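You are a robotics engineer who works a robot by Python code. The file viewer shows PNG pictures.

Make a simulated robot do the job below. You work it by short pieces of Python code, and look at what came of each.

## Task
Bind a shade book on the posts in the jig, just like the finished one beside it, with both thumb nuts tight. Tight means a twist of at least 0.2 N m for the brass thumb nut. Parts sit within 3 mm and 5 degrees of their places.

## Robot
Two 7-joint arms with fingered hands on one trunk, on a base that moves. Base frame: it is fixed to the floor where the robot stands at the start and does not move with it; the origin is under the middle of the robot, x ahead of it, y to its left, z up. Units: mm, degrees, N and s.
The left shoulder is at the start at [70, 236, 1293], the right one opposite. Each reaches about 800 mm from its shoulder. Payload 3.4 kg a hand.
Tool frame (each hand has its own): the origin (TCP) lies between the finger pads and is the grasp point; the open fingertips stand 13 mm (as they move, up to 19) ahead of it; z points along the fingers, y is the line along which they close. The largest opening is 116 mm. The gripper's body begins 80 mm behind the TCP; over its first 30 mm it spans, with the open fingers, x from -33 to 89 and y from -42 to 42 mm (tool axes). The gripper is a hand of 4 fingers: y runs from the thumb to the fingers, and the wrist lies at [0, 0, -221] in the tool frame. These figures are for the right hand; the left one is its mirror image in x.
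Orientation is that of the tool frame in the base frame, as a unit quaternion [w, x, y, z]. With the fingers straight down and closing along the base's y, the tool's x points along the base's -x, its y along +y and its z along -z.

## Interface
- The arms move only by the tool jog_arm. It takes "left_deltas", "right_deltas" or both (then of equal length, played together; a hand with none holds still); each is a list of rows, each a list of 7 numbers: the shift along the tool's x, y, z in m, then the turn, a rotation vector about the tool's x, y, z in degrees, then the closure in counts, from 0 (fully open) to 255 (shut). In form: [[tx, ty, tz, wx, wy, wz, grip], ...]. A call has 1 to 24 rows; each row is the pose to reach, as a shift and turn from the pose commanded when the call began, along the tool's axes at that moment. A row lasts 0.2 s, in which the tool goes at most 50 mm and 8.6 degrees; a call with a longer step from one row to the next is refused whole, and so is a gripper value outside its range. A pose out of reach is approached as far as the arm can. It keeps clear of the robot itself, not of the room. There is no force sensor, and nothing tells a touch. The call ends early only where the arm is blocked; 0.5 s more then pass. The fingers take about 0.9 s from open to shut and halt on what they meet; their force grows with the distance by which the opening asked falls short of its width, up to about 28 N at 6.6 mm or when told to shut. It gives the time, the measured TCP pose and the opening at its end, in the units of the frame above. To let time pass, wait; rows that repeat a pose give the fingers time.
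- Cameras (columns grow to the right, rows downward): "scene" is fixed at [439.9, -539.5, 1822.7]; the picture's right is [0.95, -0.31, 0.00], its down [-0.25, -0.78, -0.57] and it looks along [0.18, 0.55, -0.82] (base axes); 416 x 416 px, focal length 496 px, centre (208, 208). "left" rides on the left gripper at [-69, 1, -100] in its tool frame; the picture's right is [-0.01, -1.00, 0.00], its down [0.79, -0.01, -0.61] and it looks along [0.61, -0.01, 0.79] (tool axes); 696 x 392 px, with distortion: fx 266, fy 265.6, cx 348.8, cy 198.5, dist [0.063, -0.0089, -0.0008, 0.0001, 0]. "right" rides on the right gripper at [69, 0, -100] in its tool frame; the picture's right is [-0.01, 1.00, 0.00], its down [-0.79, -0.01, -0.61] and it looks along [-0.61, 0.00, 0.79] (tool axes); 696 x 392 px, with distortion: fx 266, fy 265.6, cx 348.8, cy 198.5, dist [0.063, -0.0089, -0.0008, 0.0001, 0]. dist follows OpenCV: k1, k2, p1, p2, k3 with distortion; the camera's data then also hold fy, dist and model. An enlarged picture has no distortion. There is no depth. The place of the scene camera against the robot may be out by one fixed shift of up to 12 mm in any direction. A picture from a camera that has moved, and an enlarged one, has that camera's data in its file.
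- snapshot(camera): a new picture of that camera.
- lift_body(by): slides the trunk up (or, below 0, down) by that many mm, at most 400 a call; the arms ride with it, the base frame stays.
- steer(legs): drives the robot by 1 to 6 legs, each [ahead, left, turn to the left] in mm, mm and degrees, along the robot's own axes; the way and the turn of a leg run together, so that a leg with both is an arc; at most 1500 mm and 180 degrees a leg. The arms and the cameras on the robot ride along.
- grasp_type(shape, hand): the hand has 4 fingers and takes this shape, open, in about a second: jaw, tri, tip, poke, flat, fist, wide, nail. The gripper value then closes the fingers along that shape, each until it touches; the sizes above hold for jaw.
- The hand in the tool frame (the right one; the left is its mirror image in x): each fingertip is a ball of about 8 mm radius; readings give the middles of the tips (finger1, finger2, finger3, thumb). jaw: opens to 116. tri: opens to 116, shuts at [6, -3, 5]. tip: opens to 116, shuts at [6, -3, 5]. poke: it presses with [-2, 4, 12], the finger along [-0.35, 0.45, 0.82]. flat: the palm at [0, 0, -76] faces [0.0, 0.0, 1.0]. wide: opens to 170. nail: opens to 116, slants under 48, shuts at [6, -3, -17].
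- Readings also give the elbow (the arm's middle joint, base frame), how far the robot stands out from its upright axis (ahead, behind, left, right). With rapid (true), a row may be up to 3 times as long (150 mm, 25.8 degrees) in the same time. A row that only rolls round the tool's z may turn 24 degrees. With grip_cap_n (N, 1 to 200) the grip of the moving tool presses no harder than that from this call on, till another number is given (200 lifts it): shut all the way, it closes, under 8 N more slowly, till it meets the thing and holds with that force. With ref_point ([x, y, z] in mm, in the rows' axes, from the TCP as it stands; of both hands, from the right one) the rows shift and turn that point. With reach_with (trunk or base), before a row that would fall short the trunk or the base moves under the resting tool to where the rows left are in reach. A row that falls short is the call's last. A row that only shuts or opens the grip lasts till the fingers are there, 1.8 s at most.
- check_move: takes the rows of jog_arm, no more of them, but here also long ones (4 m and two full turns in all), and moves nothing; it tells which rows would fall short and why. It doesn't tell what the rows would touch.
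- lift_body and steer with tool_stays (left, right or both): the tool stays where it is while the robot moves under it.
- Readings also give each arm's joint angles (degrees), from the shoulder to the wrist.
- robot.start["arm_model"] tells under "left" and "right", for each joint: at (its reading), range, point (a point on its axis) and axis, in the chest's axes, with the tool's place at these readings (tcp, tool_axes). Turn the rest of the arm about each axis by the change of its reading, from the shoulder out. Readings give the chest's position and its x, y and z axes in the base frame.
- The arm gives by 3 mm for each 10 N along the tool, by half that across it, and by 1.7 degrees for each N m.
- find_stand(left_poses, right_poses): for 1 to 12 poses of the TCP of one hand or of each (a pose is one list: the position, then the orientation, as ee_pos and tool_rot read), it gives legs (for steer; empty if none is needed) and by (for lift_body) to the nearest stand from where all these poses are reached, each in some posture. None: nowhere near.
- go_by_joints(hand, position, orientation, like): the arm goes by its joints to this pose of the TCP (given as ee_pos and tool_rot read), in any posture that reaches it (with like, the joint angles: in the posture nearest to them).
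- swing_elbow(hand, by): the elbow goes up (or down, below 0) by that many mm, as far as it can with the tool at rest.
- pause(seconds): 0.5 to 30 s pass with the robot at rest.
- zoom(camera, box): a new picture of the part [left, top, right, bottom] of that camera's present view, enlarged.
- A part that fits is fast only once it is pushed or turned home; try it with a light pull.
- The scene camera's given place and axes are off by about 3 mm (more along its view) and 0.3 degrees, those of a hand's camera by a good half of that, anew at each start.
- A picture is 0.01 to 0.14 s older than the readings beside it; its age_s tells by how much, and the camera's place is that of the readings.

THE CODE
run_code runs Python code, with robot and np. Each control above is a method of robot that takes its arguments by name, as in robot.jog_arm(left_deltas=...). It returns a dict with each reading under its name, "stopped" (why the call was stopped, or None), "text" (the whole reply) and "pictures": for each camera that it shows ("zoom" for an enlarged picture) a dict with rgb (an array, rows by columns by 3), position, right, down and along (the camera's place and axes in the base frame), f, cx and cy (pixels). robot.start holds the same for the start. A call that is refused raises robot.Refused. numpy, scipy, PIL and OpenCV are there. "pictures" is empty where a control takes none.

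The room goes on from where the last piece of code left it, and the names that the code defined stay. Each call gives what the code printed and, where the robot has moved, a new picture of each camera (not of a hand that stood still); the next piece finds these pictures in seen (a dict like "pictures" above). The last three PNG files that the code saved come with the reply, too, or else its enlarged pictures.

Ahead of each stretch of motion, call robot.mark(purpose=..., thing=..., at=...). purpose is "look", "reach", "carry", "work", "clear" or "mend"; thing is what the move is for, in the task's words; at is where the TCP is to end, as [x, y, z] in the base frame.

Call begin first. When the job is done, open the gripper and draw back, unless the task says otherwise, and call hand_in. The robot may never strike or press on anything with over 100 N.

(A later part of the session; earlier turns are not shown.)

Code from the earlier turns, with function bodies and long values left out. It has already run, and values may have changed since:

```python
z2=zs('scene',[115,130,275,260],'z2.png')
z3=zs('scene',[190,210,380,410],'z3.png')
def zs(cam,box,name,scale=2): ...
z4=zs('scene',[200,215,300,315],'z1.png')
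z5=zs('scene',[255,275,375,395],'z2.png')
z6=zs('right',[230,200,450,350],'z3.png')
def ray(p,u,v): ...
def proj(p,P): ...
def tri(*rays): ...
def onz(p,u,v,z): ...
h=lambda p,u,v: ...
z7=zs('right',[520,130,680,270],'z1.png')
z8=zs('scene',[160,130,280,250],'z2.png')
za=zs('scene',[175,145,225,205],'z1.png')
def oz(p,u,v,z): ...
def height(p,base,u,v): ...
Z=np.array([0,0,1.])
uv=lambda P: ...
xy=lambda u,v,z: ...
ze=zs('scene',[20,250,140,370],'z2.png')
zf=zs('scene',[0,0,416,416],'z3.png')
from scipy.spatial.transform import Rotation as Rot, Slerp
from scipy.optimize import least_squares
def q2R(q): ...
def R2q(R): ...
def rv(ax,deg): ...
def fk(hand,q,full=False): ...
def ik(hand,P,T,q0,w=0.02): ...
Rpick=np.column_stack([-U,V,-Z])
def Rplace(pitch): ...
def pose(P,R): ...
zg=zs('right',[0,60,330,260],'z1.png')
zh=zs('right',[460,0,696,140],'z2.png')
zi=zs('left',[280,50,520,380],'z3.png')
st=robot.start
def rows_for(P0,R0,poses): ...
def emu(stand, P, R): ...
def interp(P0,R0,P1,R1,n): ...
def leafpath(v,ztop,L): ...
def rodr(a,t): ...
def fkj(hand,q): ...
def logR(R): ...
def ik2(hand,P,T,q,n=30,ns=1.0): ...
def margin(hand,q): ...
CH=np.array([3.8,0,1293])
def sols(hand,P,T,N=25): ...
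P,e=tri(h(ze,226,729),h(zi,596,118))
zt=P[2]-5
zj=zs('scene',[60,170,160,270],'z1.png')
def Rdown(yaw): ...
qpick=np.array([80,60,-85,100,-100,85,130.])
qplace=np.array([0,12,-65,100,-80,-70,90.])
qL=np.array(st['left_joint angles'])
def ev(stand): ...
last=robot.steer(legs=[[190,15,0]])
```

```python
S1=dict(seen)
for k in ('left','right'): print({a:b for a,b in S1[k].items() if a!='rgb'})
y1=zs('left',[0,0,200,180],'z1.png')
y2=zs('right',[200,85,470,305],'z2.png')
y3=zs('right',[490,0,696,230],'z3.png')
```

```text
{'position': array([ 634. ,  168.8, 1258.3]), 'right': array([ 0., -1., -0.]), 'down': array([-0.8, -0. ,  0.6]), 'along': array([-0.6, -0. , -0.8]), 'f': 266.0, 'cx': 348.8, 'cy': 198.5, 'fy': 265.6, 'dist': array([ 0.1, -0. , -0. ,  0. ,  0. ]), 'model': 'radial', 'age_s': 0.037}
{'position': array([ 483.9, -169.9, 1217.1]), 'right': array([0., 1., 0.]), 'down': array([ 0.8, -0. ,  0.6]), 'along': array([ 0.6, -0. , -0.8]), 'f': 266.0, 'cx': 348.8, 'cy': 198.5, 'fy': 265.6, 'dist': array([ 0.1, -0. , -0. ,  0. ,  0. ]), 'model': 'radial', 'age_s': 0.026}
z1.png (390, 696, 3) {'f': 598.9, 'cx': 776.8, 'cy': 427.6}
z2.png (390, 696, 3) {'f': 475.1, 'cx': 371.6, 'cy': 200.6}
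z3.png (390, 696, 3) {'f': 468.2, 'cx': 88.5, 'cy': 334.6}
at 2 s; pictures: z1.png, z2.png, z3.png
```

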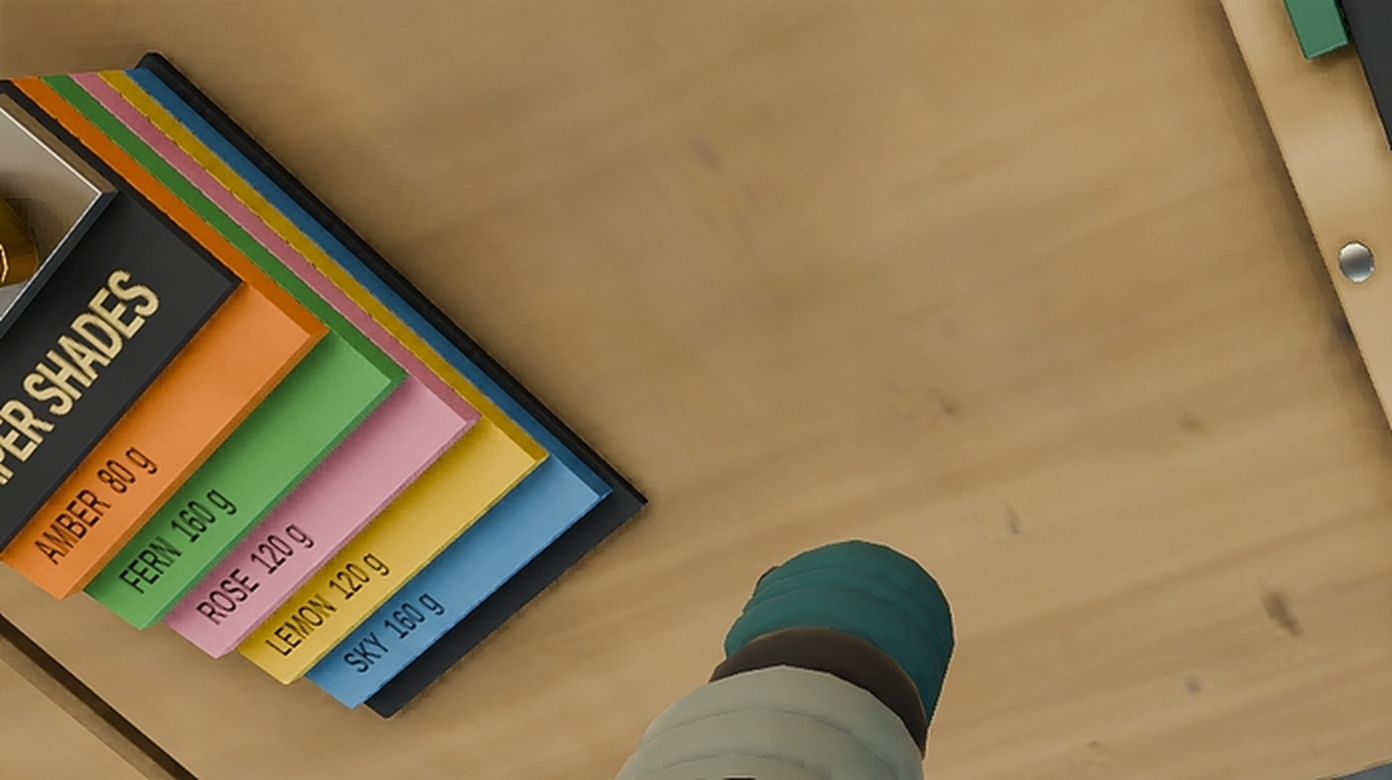

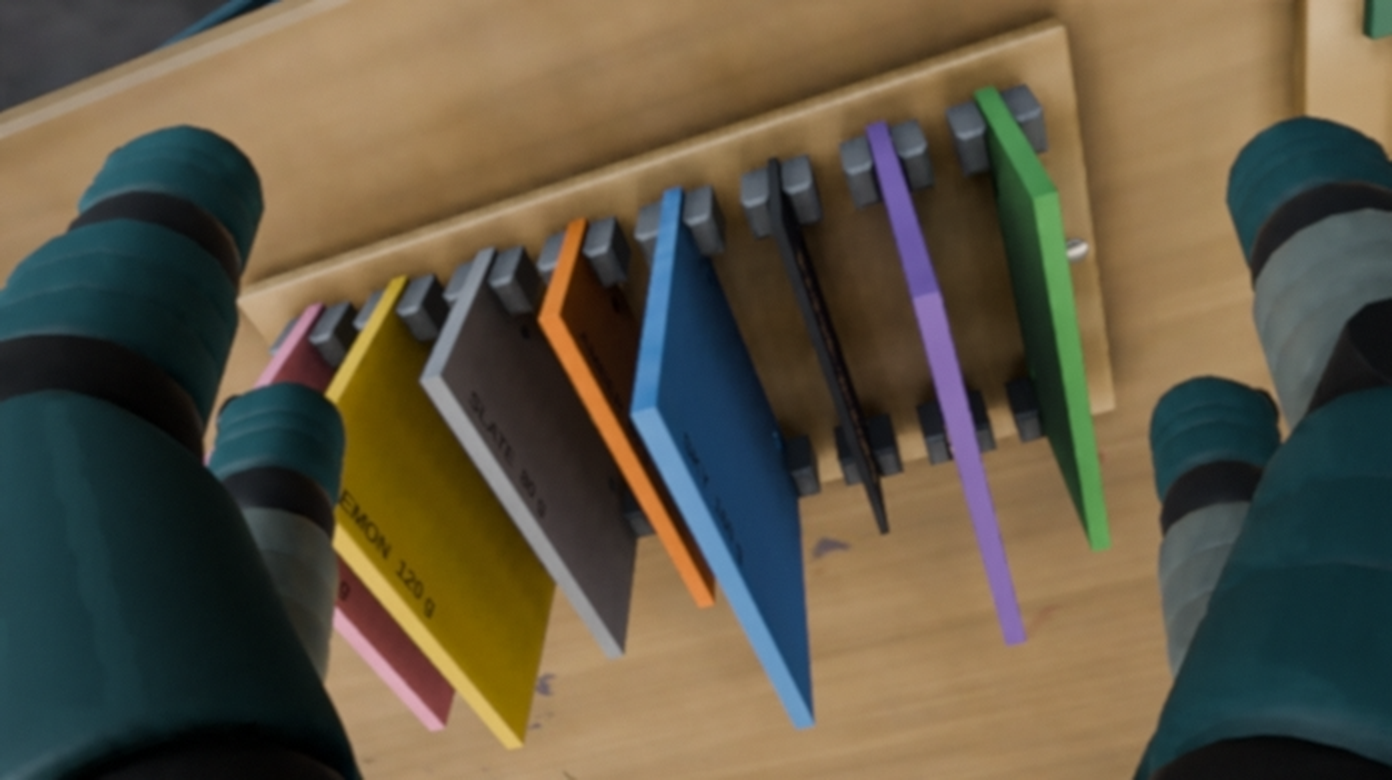

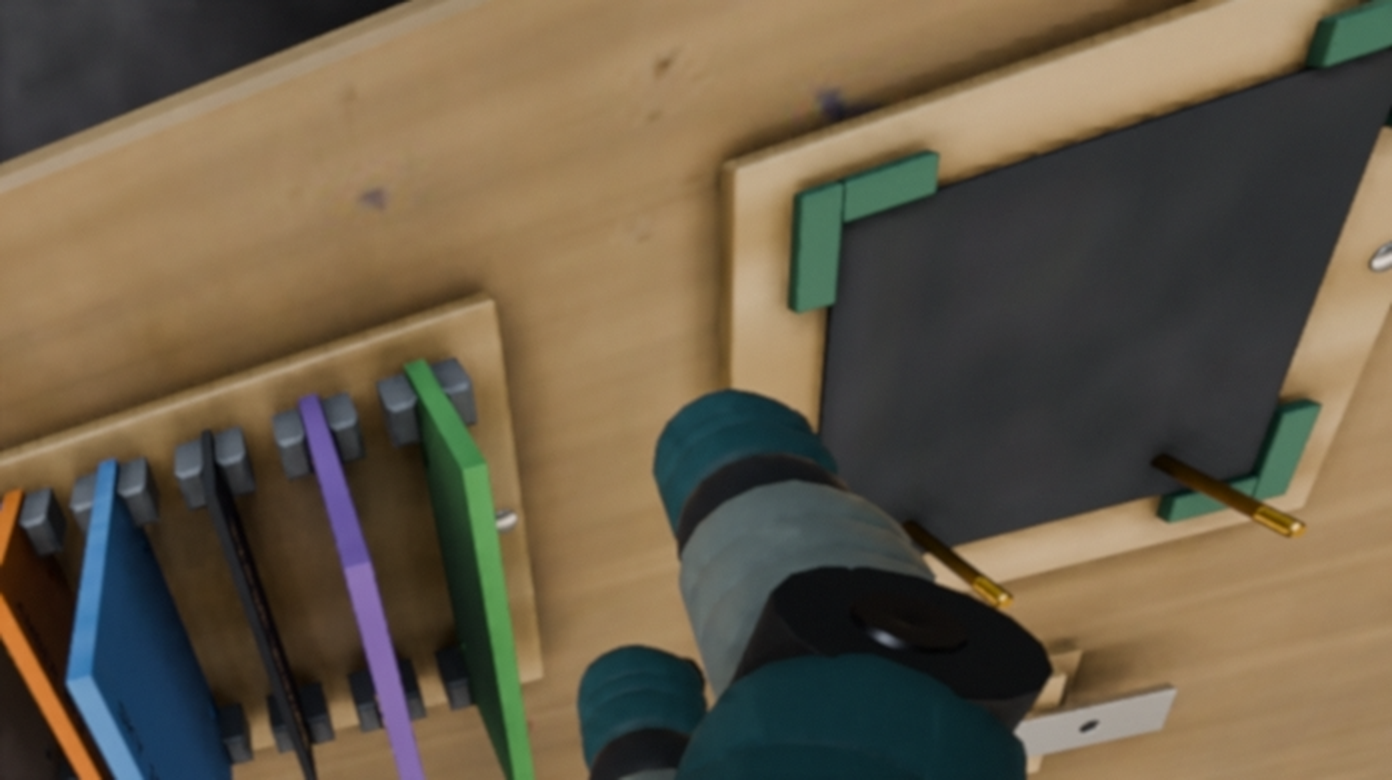

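```python
obs={'green near top':[(z4,91,355),(z6,1110,342),(y2,1047,194)],
'green far top':[(z4,568,48),(z6,1184,615),(y2,1100,548)],
'purple near top':[(z4,193,407),(z6,985,476),(y2,926,295)],
'purple far top':[(z4,689,81),(z6,1088,736),(y2,1015,643)],
'black far top':[(z4,759,332),(z6,944,564),(y2,884,533)],
'blue near top':[(z4,417,627),(z6,698,590),(y2,642,412)],
'orange near top':[(z5,39,322),(z6,581,405),(y2,548,317)],
'gray near top':[(z5,142,411),(z6,455,478),(y2,430,378)],
'gray far top':[(z5,555,102),(z6,638,707),(y2,616,656)],
'yellow near bot':[(z5,205,640),(z6,394,284),(y2,399,278)],
'gray near bot':[(z5,113,528),(z6,495,259),(y2,487,250)],
'green near bot':[(z4,91,528),(z6,1056,126),(y2,985,90)],
'purple near bot':[(z4,183,640),(z6,935,154),(y2,877,125)],}
for k,o in obs.items():
    P,e=tri(h(*o[1]),h(*o[2]));P2,e2=tri(h(*o[0]),h(*o[2]));P3,e3=tri(*[h(*x) for x in o])
    print('%-16s'%k,uv(P),e,uv(P2),e2,uv(P3),e3)
for k,o in {'blue far':[(z3,262*2,78*2),(y2,804,726)],'orange far':[(z5,444,26),(y2,706,605)],'yellow far':[(z5,689,156),(y2,513,746)],'pink far':[(z5,785,293),(y2,436,729)],
 'postA':[(za,253,181),(y3,1299,529)],'postB':[(za,557,503),(y3,1006,602)],'jig c':[(z2,147*2,345*2),(y3,736,168)]}.items():
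    P,e=tri(*[h(*x) for x in o]);print(k,uv(P),e)
```

```text
green near top   [ 539.1 -271.9  978. ] [0.4, 0.4] [ 533.  -274.7  985.8] [1.7, 1.7] [ 535.2 -272.6  981. ] [2.1, 1.2, 1.9]
green far top    [ 687.4 -272.9  975.4] [0.4, 0.4] [ 677.3 -275.1  983.4] [0.5, 0.5] [ 679.6 -273.6  980.2] [1.0, 1.2, 1.5]
purple near top  [ 539.4 -310.2 1009.6] [0.6, 0.6] [ 533.5 -311.8 1015.4] [2.0, 2.0] [ 535.1 -310.5 1012.4] [2.5, 1.5, 2.0]
purple far top   [ 688.5 -311.1 1007.4] [0.6, 0.6] [ 678.6 -312.3 1013.8] [0.8, 0.8] [ 680.4 -311.1 1011.6] [1.3, 1.4, 1.4]
black far top    [ 687.4 -349.4  943. ] [0.7, 0.7] [ 678.8 -349.9  949.7] [1.4, 1.4] [ 680.4 -348.9  947.4] [1.8, 1.4, 1.6]
blue near top    [ 539.  -386.2 1026.3] [0.8, 0.8] [ 535.5 -387.  1027.7] [2.2, 2.2] [ 536.1 -386.1 1027.3] [2.9, 1.7, 1.7]
orange near top  [ 538.8 -424.2  962. ] [0.7, 0.7] [ 535.7 -425.1  962.2] [2.7, 2.7] [ 536.2 -424.2  962.7] [3.6, 2.0, 2.0]
gray near top    [ 538.4 -461.6  978.6] [0.6, 0.6] [ 536.3 -463.1  977.3] [2.5, 2.5] [ 536.7 -462.2  978.1] [3.5, 2.0, 1.7]
gray far top     [ 685.  -462.8  976.9] [1.0, 1.0] [ 681.2 -463.6  978.1] [2.0, 2.0] [ 682.  -462.8  977.6] [2.8, 2.0, 1.5]
yellow near bot  [ 538.8 -500.   894.8] [0.8, 0.8] [ 537.3 -503.   891.1] [2.8, 2.8] [ 537.9 -501.8  892.7] [4.2, 2.8, 1.6]
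gray near bot    [ 539.6 -462.6  893.6] [0.7, 0.7] [ 537.7 -464.6  890.7] [2.9, 2.9] [ 538.  -463.6  892.5] [4.1, 2.5, 1.8]
green near bot   [ 540.6 -271.5  893.2] [0.7, 0.7] [ 535.7 -273.9  896.5] [3.3, 3.3] [ 536.3 -272.8  896.4] [4.2, 2.2, 2.6]
purple near bot  [ 540.6 -309.9  892.9] [0.4, 0.4] [ 536.4 -311.2  894.4] [3.4, 3.4] [ 536.5 -310.6  895.7] [4.2, 1.9, 2.7]
blue far [ 679.7 -387.2 1028.2] [1.0, 1.0]
orange far [ 680.2 -425.5  963.6] [1.9, 1.9]
yellow far [ 681.3 -502.2 1010.1] [1.7, 1.7]
pink far [ 682.1 -540.5  993.9] [1.8, 1.8]
postA [655.9 -25.4 957.5] [2.0, 2.0]
postB [ 653.1 -111.6  961.8] [1.1, 1.1]
jig c [ 493.7 -193.   949. ] [0.4, 0.4]
at 2 s; pictures: none, as the robot has not moved
```

```python
CHP=np.array([188.1,14.9,1293.0])
def jpath(hand,q0,q1,n=10,extra=None):
    for t in np.linspace(0,1,n+1):
        q=q0+(q1-q0)*t;p,T,_,ps=fkj(hand,q)
        s='' if extra is None else ' '.join(str(uv(p+CHP+T@np.array(x))) for x in extra)
        print('%.1f'%t,'tcp',uv(p+CHP),'z',np.round(uv(T[:,2]),2).tolist(),'el',uv(ps[3]+CHP),s)
q0=np.array(last['right_joint angles'])
q1,e,_=ik2('right',xy(612,-386,1085)-CHP,Rpick,qpick,n=60);print(q1,e)
jpath('right',q0,q1)
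print(robot.check_move(left_deltas=rows_for(np.array(last['left_ee_pos']),q2R(last['left_tool_rot']),[(xy(785,-65,1040),Rdown(90),150)]))['text'])
```

```text
[  99.3   40.8 -100.4   89.6  -82.8   85.8  119.5] 4.8362683820977014e-12
0.0 tcp [ 468.2 -333.2 1115.8] z [0.0, 0.0, -1.0] el [ 241.8 -482.6 1477.1] 
0.1 tcp [ 481.5 -415.4 1147.9] z [0.12, -0.0, -0.99] el [ 181.1 -504.7 1465.3] 
0.2 tcp [ 475.5 -478.9 1162.4] z [0.21, 0.03, -0.98] el [ 132.3 -522.8 1434.6] 
0.3 tcp [ 466.8 -517.5 1155.8] z [0.27, 0.11, -0.96] el [ 102.2 -537.8 1390.8] 
0.4 tcp [ 468.3 -529.4 1133.7] z [0.31, 0.2, -0.93] el [  95.  -549.8 1342. ] 
0.5 tcp [ 484.5 -516.5 1106.9] z [0.32, 0.31, -0.9] el [ 110.7 -558.4 1297.4] 
0.6 tcp [ 511.5 -485.  1084.5] z [0.28, 0.39, -0.88] el [ 145.8 -562.7 1265. ] 
0.7 tcp [ 541.5 -444.6 1070.9] z [0.2, 0.43, -0.88] el [ 193.8 -561.2 1250.7] 
0.8 tcp [ 568.3 -407.2 1065.9] z [0.11, 0.38, -0.92] el [ 246.6 -552.7 1257.1] 
0.9 tcp [ 590.9 -384.9 1069.3] z [0.03, 0.24, -0.97] el [ 295.7 -535.9 1283.2] 
1.0 tcp [ 612. -386. 1085.] z [-0.0, 0.0, -1.0] el [ 334.3 -510.2 1324.9] 
every row is in reach
left fingertips at the last pose, as now bent (base frame): [[698.0, 183.0, 1034.0], [710.0, 147.0, 1034.0], [836.0, 188.0, 1034.0], [824.0, 224.0, 1034.0]]
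at 2 s; pictures: scene
```

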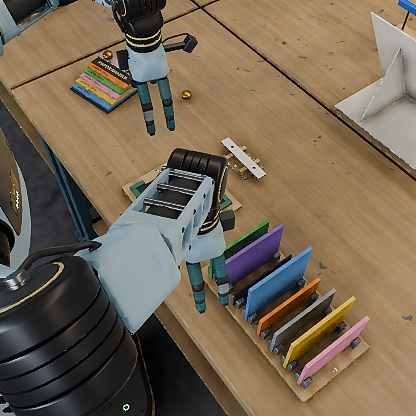

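```python
tgt=xy(612,-386,1130)
q1,e,_=ik2('right',tgt-CHP,Rpick,qpick,n=60);print(q1,e)
lo=1e9
for t in np.linspace(0,1,30):
    p,T,_,ps=fkj('right',q0+(q1-q0)*t)
    for x in [(33,74,13),(-33,74,13),(33,-74,13),(-33,-74,13)]: lo=min(lo,(p+CHP+T@np.array(x))[2])
print('lowest',lo)
if lo>1050:
    robot.mark(purpose='reach',thing='sky leaf',at=tgt.tolist())
    last=robot.go_by_joints(hand='right',position=tgt.tolist(),orientation=R2q(Rpick),like=q1.tolist())
    print(last['text'])
```

```text
[ 106.3   40.  -102.3   88.5  -77.5   88.8  118.5] 2.3208229040305117e-12
lowest 1050.0069246898747
t: 6.3
left_ee_pos: [569.9, 169.4, 1157.6]
left_tool_rot: [-0.001, 0.001, 1.0, 0.0]
left_opening: 115.8
left_shape: jaw
left_fingertips: [[-19.2, 65.9, 5.3], [19.1, 65.8, 4.7], [19.3, -65.1, 5.5], [-19.0, -66.1, 5.0]]
left_joint angles: [83.2, 48.7, -66.4, 122.6, -83.8, 107.9, -16.0]
left_elbow: [459.1, 438.7, 1283.0]
right_ee_pos: [702.7, -173.5, 1129.5]
right_tool_rot: [0.0, -0.159, 0.987, 0.001]
right_opening: 115.8
right_shape: jaw
right_fingertips: [[19.2, 65.8, 5.3], [-19.1, 65.8, 5.8], [-19.1, -65.6, 4.6], [19.1, -66.2, 5.1]]
right_joint angles: [104.7, 41.3, -99.7, 90.7, -79.0, 89.8, 120.0]
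right_elbow: [477.0, -382.4, 1349.3]
trunk travel left (down, up): [-800.0, 140.0]
robot x, y, heading: [192.3, 12.1, -0.0]
stands out: [564.0, 263.0, 494.0, 465.0]
chest position: [191.5, 14.0, 1295.3]
chest axes: [[1.0, -0.0022, -0.0029], [0.0022, 1.0, 0.0], [0.0029, 0.0, 1.0]]
at 6 s; pictures: scene, right, left
```

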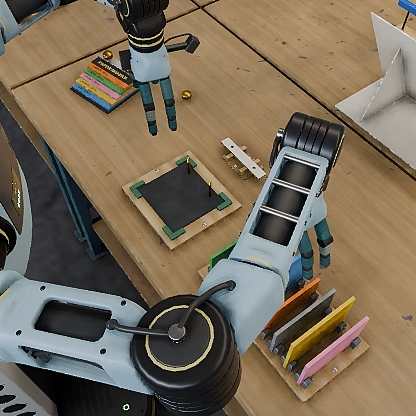

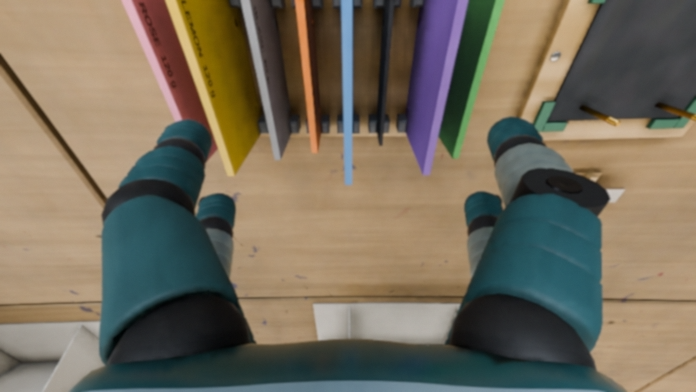

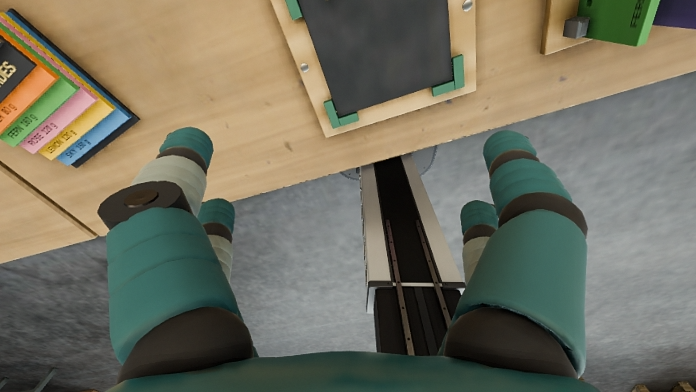

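```python
S2=dict(seen)
w1=zs('right',[200,0,500,200],'z1.png')
w2=zs('right',[520,30,696,160],'z2.png')
w3=zs('left',[260,0,620,150],'z3.png')
```

```text
z1.png (390, 696, 3) {'f': 533.9, 'cx': 345.7, 'cy': 386.4}
z2.png (390, 696, 3) {'f': 822.3, 'cx': -370.8, 'cy': 499.5}
z3.png (390, 696, 3) {'f': 535.7, 'cx': 177.2, 'cy': 388.8}
at 6 s; pictures: z1.png, z2.png, z3.png
```

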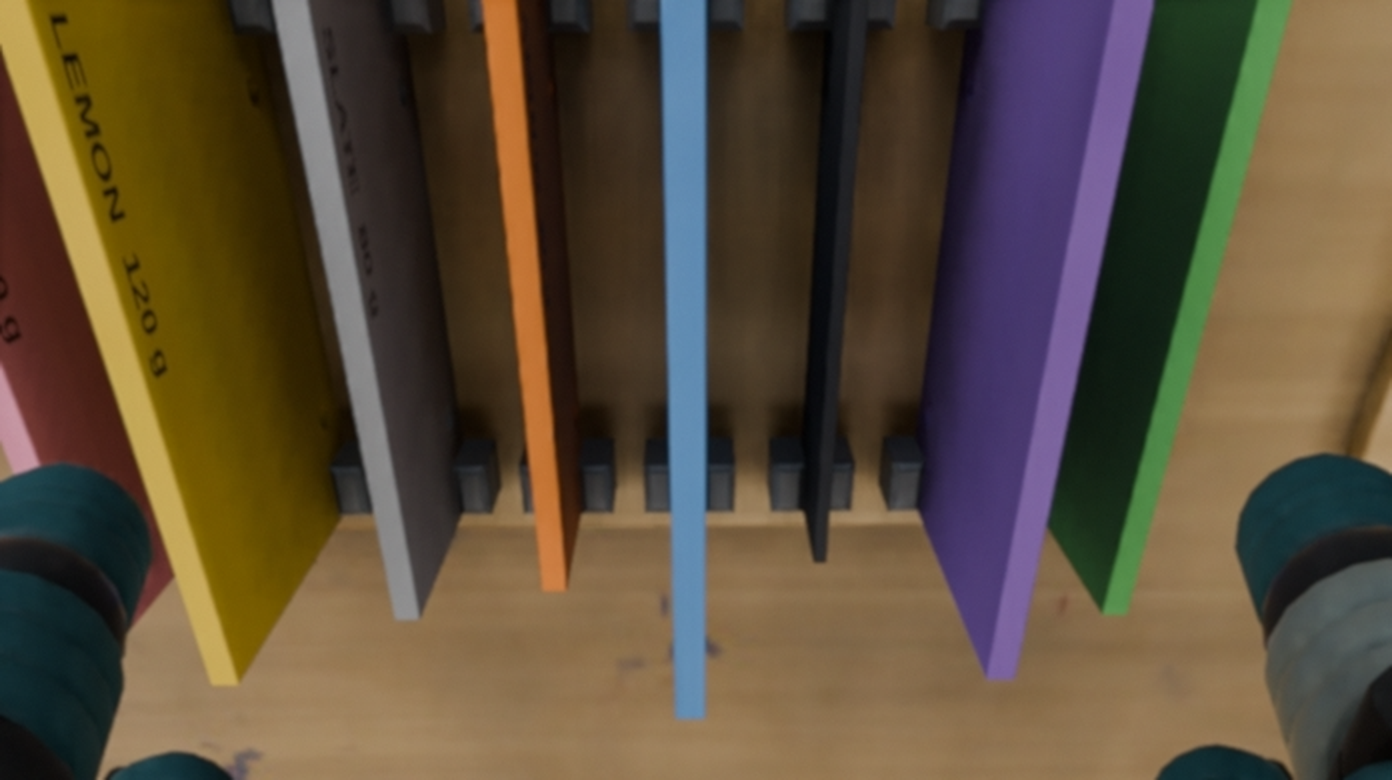

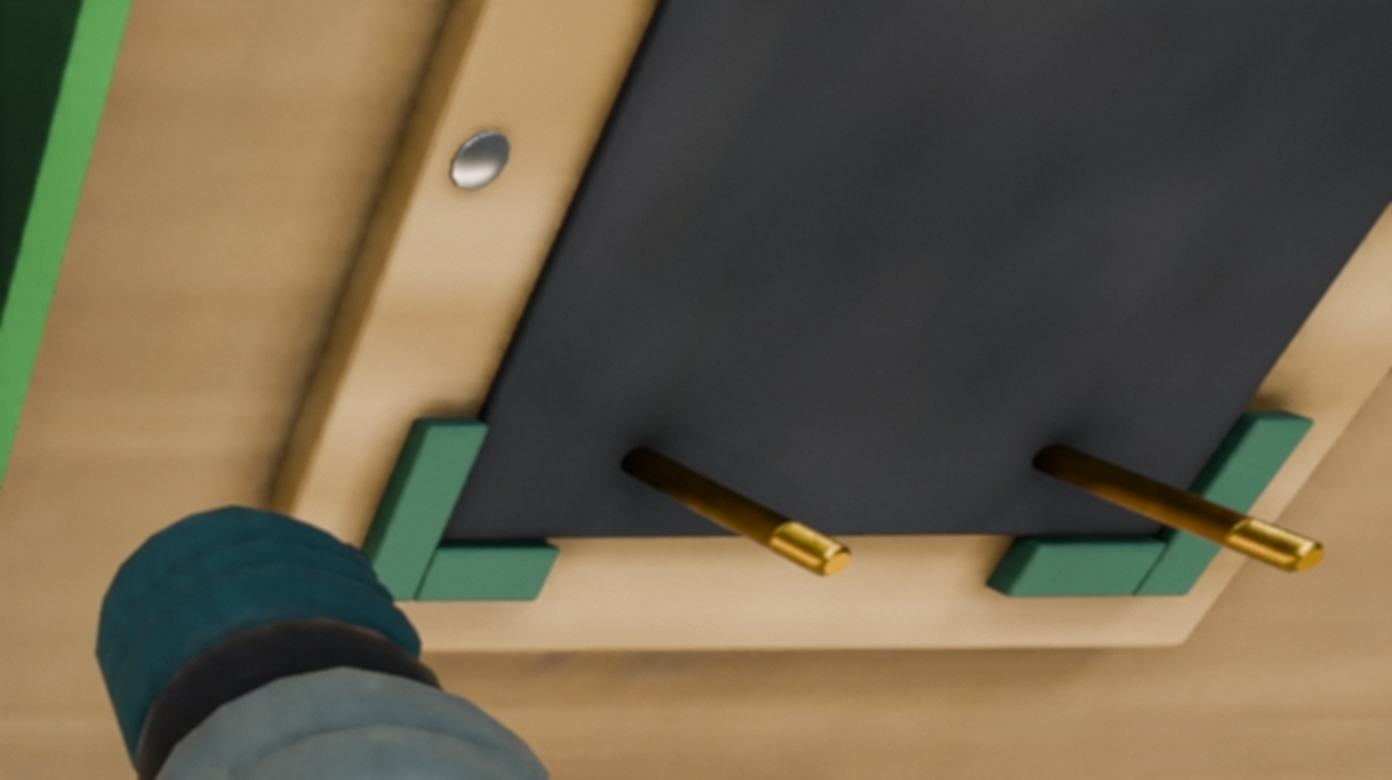

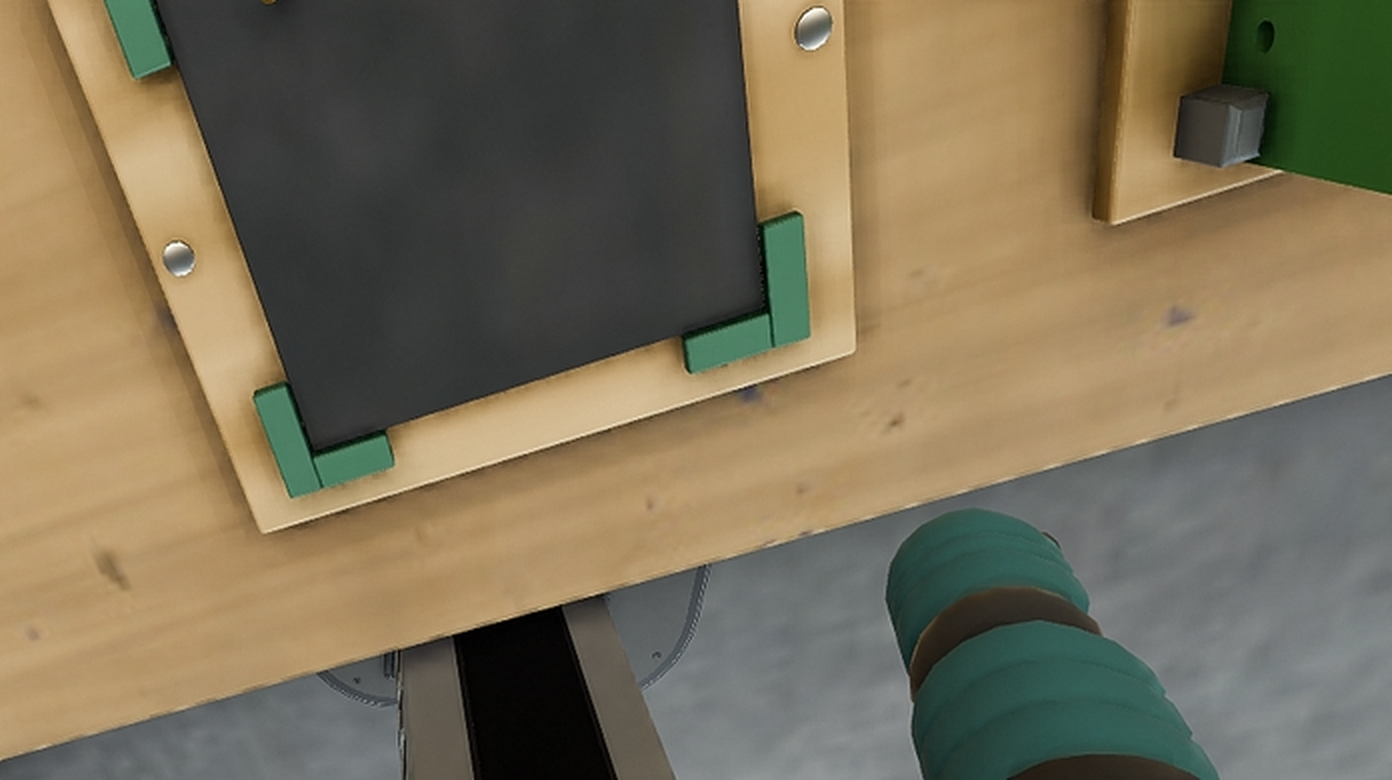

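```python
OBS=[]  # (point name, picture, u, v (in 2x px), cam, view id)
def add(cam,vid,p,d,s=2):
    for k,(u,v) in d.items(): OBS.append((k,p,u/s,v/s,cam,vid))
add('scene','s',z4,{'gn':(91,355),'gf':(568,48),'pun':(193,407),'puf':(689,81),'kf':(759,332),'bn':(417,627),'rackc':(0,460)})
add('scene','s',z5,{'on':(39,322),'sn':(142,411),'sf':(555,102),'yn':(262,486),'pn':(363,634),'of':(444,26),'yf':(689,156),'pf':(785,293)})
add('scene','s',z3,{'bf':(524,156)})
add('scene','s',za,{'A':(253,181),'B':(557,503),'A0':(264,389),'B0':(556,705)})
add('scene','s',z8,{'jfl':(203,141),'jsr':(309,653)})
add('scene','s',zj,{'jnl':(514,147)})
add('scene','s',z2,{'jsl':(220,288)})
add('right','r0',z6,{'gn':(1110,342),'gf':(1184,615),'pun':(985,476),'puf':(1088,736),'kf':(944,564),'bn':(698,590),'on':(581,405),'sn':(455,478),'sf':(638,707),'yn':(314,605),'pn':(212,577)})
add('right','r0',z7,{'jnl':(1044,130),'jfl':(864,658),'jsl':(914,432)})
add('right','r1',y2,{'gn':(1047,194),'gf':(1100,548),'pun':(926,295),'puf':(1015,643),'kf':(884,533),'bn':(642,412),'on':(548,317),'sn':(430,378),'sf':(616,656),'bf':(804,726),'of':(706,605),'yf':(513,746),'pf':(436,729)})
add('right','r1',y3,{'A':(1299,529),'B':(1006,602),'jnr':(736,168),'A0':(1163,462),'jfl':(1305,507)})
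add('right','r2',w1,{'gf':(1116,613),'puf':(1001,679),'kf':(820,562),'bf':(690,718),'of':(554,591),'sf':(407,619),'yf':(225,685)})
add('right','r2',w2,{'A':(1311,558),'B':(837,562),'A0':(1051,459),'B0':(638,461),'jsr':(480,159),'jfl':(1183,644)})
add('left','l2',w3,{'jnl':(264,532),'jnr':(856,352),'jsl':(178,257),'jsr':(813,27)})
OBS=[o for o in OBS if o[0]!='rackc']
def adj(p,cam,vid,C):
    # corrected picture data
    Rm=np.column_stack([p['right'],p['down'],p['along']]);pos=np.array(p['position'],float)
    c=C.get(cam,np.zeros(6));d=C.get(vid,np.zeros(6))
    pos=pos+Rm@c[:3]+d[:3];Rm=Rot.from_rotvec(np.radians(d[3:])).as_matrix()@Rm@Rot.from_rotvec(np.radians(c[3:])).as_matrix()
    q=dict(p);q.update(position=pos,right=Rm[:,0],down=Rm[:,1],along=Rm[:,2]);return q
def bundle(extra=None,verbose=True,obs=None):
    obs=obs or OBS
    names=sorted({o[0] for o in obs if sum(x[0]==o[0] for x in obs)>1})
    ob=[o for o in obs if o[0] in names]
    vids=sorted({o[5] for o in ob if o[4]!='scene'});keys=['scene','right','left']+vids
    sig={k:np.array([.5]*3+[.1]*3) for k in vids};sig['scene']=np.array([7]*3+[.3]*3);sig['right']=sig['left']=np.array([1.5]*3+[.17]*3)
    X0=np.array([tri(*[ray(o[1],o[2],o[3]) for o in ob if o[0]==n])[0] for n in names])
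    def un(x): return {k:x[6*i:6*i+6] for i,k in enumerate(keys)},dict(zip(names,x[6*len(keys):].reshape(-1,3)))
    def f(x):
        C,Pt=un(x);r=[C[k]/sig[k] for k in keys];cache={}
        for n,p,u,v,cam,vid in ob:
            if id(p) not in cache: cache[id(p)]=adj(p,cam,vid,C)
            r.append((proj(cache[id(p)],Pt[n])-(u,v))/0.8)
        if extra: r.append(np.array(extra(C,Pt)))
        return np.concatenate(r)
    s=least_squares(f,np.r_[np.zeros(6*len(keys)),X0.ravel()],loss='soft_l1')
    C,Pt=un(s.x)
    if verbose:
        for k in keys: print(k,np.round(C[k],2).tolist())
        for n in names: print(n,uv(Pt[n]),[(o[5],round(float(np.linalg.norm(proj(adj(o[1],o[4],o[5],C),Pt[n])-o[2:4])),1)) for o in ob if o[0]==n])
    return C,Pt
def ex(C,Pt):
    r=[(Pt[a][2]-Pt[b][2])/0.2 for a,b in [('gn','gf'),('pun','puf'),('bn','bf'),('on','of'),('sn','sf'),('yn','yf'),('pn','pf'),('A','B'),('A0','B0'),('jnl','jfl'),('jnl','jnr'),('jsl','jsr')]]
    r+=list((Pt['A']-Pt['A0'])[:2]/0.3)+list((Pt['B']-Pt['B0'])[:2]/0.3)
    return r
CAL,PT=bundle(ex)
```

```text
scene [4.01, -0.71, 11.27, 0.09, -0.02, 0.11]
right [0.6, -0.67, -0.32, 0.01, -0.01, 0.08]
left [0.18, -0.3, -0.68, 0.04, 0.03, -0.01]
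l2 [0.07, -0.02, 0.03, -0.01, -0.01, 0.01]
r0 [-0.23, -0.32, 0.08, -0.01, -0.1, -0.08]
r1 [0.38, 0.28, -0.15, -0.04, 0.02, 0.05]
r2 [-0.2, 0.03, 0.05, 0.04, 0.1, -0.01]
A [662.  -20.6 952.1] [('s', 0.7), ('r1', 0.8), ('r2', 0.4)]
A0 [662.1 -20.7 899.1] [('s', 1.6), ('r1', 1.5), ('r2', 0.8)]
B [ 661.8 -104.7  952.1] [('s', 1.0), ('r1', 0.2), ('r2', 0.6)]
B0 [ 661.7 -104.7  899.1] [('s', 0.7), ('r2', 0.4)]
bf [ 682.7 -386.3 1026.5] [('s', 0.6), ('r1', 0.2), ('r2', 0.2)]
bn [ 538.4 -385.8 1026.5] [('s', 0.1), ('r0', 0.2), ('r1', 0.2)]
gf [ 683.  -272.7  978.5] [('s', 0.4), ('r0', 0.7), ('r1', 0.4), ('r2', 0.4)]
gn [ 538.8 -271.6  978.5] [('s', 0.5), ('r0', 0.3), ('r1', 0.9)]
jfl [705.9  40.3 894.9] [('s', 0.1), ('r0', 0.3), ('r1', 0.6), ('r2', 0.1)]
jnl [512.5  40.1 894.9] [('s', 0.8), ('r0', 0.6), ('l2', 0.1)]
jnr [ 511.6 -167.3  894.9] [('r1', 0.2), ('l2', 0.2)]
jsl [606.8  32.5 895.8] [('s', 0.5), ('r0', 0.2), ('l2', 0.0)]
jsr [ 606.2 -158.8  895.8] [('s', 0.9), ('r2', 0.3), ('l2', 0.1)]
kf [ 682.7 -348.4  946.6] [('s', 0.4), ('r0', 0.5), ('r1', 0.2), ('r2', 0.1)]
of [ 682.6 -424.2  962.7] [('s', 0.5), ('r1', 0.2), ('r2', 0.4)]
on [ 537.7 -423.5  962.7] [('s', 0.2), ('r0', 0.1), ('r1', 0.3)]
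pf [ 683.  -538.2  994.2] [('s', 0.3), ('r1', 0.5)]
pn [ 538.7 -537.6  994.2] [('s', 0.4), ('r0', 0.6)]
puf [ 683.2 -310.7 1010.5] [('s', 0.0), ('r0', 0.1), ('r1', 0.1), ('r2', 0.1)]
pun [ 538.4 -309.8 1010.5] [('s', 0.2), ('r0', 0.2), ('r1', 0.2)]
sf [ 682.5 -462.1  978.3] [('s', 0.4), ('r0', 0.4), ('r1', 0.3), ('r2', 0.1)]
sn [ 538.  -461.3  978.3] [('s', 0.2), ('r0', 0.5), ('r1', 0.2)]
yf [ 682.7 -500.3 1009.9] [('s', 0.0), ('r1', 0.7), ('r2', 0.3)]
yn [ 538.2 -499.3 1009.9] [('s', 0.4), ('r0', 0.4)]
at 6 s; pictures: none, as the robot has not moved
```

```python
from scipy.interpolate import PchipInterpolator
def mpose(hand,r=None):
    r=r or last;return np.array(r[hand+'_ee_pos'],float),q2R(r[hand+'_tool_rot'])
CMD={'right':[tgt.copy(),Rpick.copy(),0.],'left':[*mpose('left'),0.]}
def cnt(op): return float(np.clip(255*(1-op/115.8),0,255))
def ease(n):
    t=np.linspace(0,1,n+1)[1:];return 0.5*t+0.5*(3*t*t-2*t**3)
def line(P0,R0,g0,P1,R1,g1,n,ez=True):
    s=Slerp([0,1],Rot.from_matrix([R0,R1]));ts=ease(n) if ez else np.linspace(0,1,n+1)[1:]
    return [(P0+(P1-P0)*t,s(min(t,1)).as_matrix(),g0+(g1-g0)*t) for t in ts]
def status():
    for hd in ('right','left'):
        P,R=mpose(hd);print(hd,'uv',uv(P),'err',uv(P-CMD[hd][0]),'rot err',np.round(uv(np.degrees(logR(R@CMD[hd][1].T))),2).tolist(),'open',last[hd+'_opening'],'q',last[hd+'_joint angles'])
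    print('t',last['t'],'stopped',last['stopped'],'chest',last['chest position'])
def go(right=None,left=None,check=False,**kw):
    global last
    a={}
    if right: a['right_deltas']=rows_for(CMD['right'][0],CMD['right'][1],right)
    if left: a['left_deltas']=rows_for(CMD['left'][0],CMD['left'][1],left)
    if check:
        t=robot.check_move(**a)['text'];print(t.split('\n')[0]);return t.startswith('every row')
    last=robot.jog_arm(**a,**kw)
    for hd,pp in (('right',right),('left',left)):
        if pp: CMD[hd]=[np.array(pp[-1][0]),np.array(pp[-1][1]),pp[-1][2]]
    if last['stopped']: print('STOPPED',last['text'])
    status()
    return last
Rrack=Rdown(-0.3)
RK={'sky':(-386.1,1026.5,132),'lemon':(-499.8,1010.2,116),'rose':(-537.9,994.3,100),'fern':(-272.2,978.5,84),'amber':(-423.9,962.6,68),'cover':(-348.1,946.6,52)}
pr=line(*CMD['right'],xy(610.5,-386.1,1050),Rrack,cnt(22),7)
pl=line(*CMD['left'],xy(765,-63,1045),Rdown(0),0,7)
if go(pr,pl,check=True):
    robot.mark(purpose='reach',thing='sky leaf (right hand); strip (left hand)',at=pr[-1][0].tolist())
    go(pr,pl)
    print(last['right_fingertips'])
```

```text
every row is in reach
right uv [ 610.5 -387.  1048.9] err [-0.  -0.9 -1.1] rot err [0.13, 0.09, 0.2] open 22.0 q [97.8, 41.4, -104.3, 92.0, -84.4, 80.6, 121.0]
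left uv [ 764.2  -63.  1043.9] err [-0.8 -0.  -1.1] rot err [0.09, -0.13, 0.02] open 115.8 q [79.1, 32.1, -78.6, 77.3, -100.5, 93.2, -27.6]
t 9.3 stopped None chest [193.4, 14.6, 1294.8]
[[18.7, 18.2, 3.6], [-19.3, 18.9, 3.8], [-19.1, -19.0, 3.8], [19.3, -18.6, 5.2]]
at 9 s; pictures: scene, right, left
```

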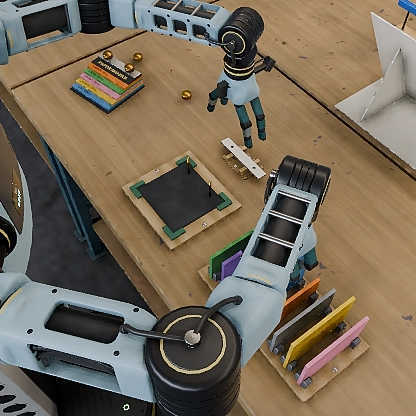

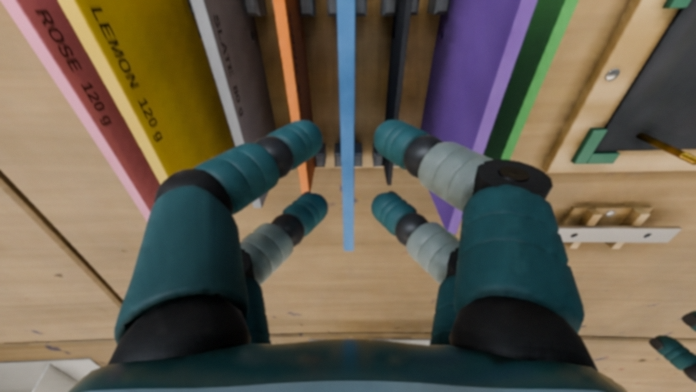

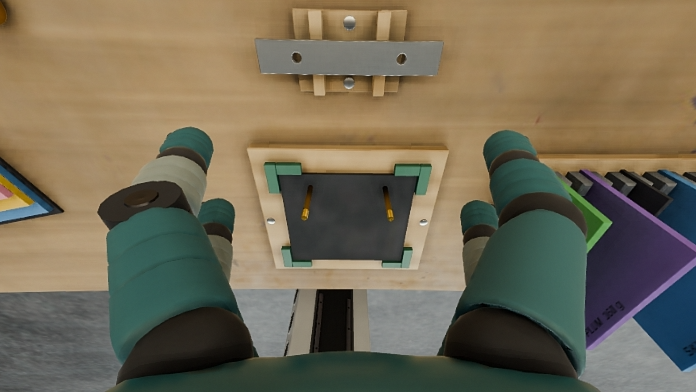

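```python
S3=dict(seen)
f1=zs('right',[100,90,600,370],'z1.png')
l3=zs('left',[235,135,460,280],'z2.png')
l4=zs('left',[240,0,460,110],'z3.png')
P,R=mpose('right')
def ontool(p,u,v,x,P,R):
    o,d=ray(p,u,v);o=R.T@(o-P);d=R.T@d;return o+d*(x-o[0])/d[0]
for nm,q in {'tip c L':(305,137),'dip L':(274,152),'pip L':(195,190),'pip L outer':(160,188),'mcp L':(180,335),'mcp outer':(115,335),'tip R':(392,137),'dip R':(422,152),'pip R':(510,180),'pip R out':(552,182),'R out2':(583,320),'L out edge':(240,145),'L out edge2':(200,168),'L out3':(280,126)}.items():
    print(nm,ontool(S3['right'],*q,19,P,R))
```

```text
z1.png (390, 696, 3) {'f': 376.0, 'cx': 346.5, 'cy': 151.9}
z2.png (390, 696, 3) {'f': 716.9, 'cx': 351.3, 'cy': 170.5}
z3.png (390, 696, 3) {'f': 855.9, 'cx': 344.2, 'cy': 621.3}
tip c L [ 19.  -18.3  11. ]
dip L [ 19.  -29.1  -3.3]
pip L [ 19.  -48.6 -29.7]
pip L outer [ 19.  -60.2 -28.5]
mcp L [ 19.  -30.  -76.2]
mcp outer [ 19.  -41.7 -75.8]
tip R [19.  20.6 10.2]
dip R [19.  30.8 -4.4]
pip R [ 19.   55.3 -25.4]
pip R out [ 19.   67.7 -26.9]
R out2 [ 19.   45.7 -73.4]
L out edge [ 19.  -44.7   3.1]
L out edge2 [ 19.  -53.1 -15.8]
L out3 [ 19.  -32.1  23.6]
at 9 s; pictures: z1.png, z2.png, z3.png
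```

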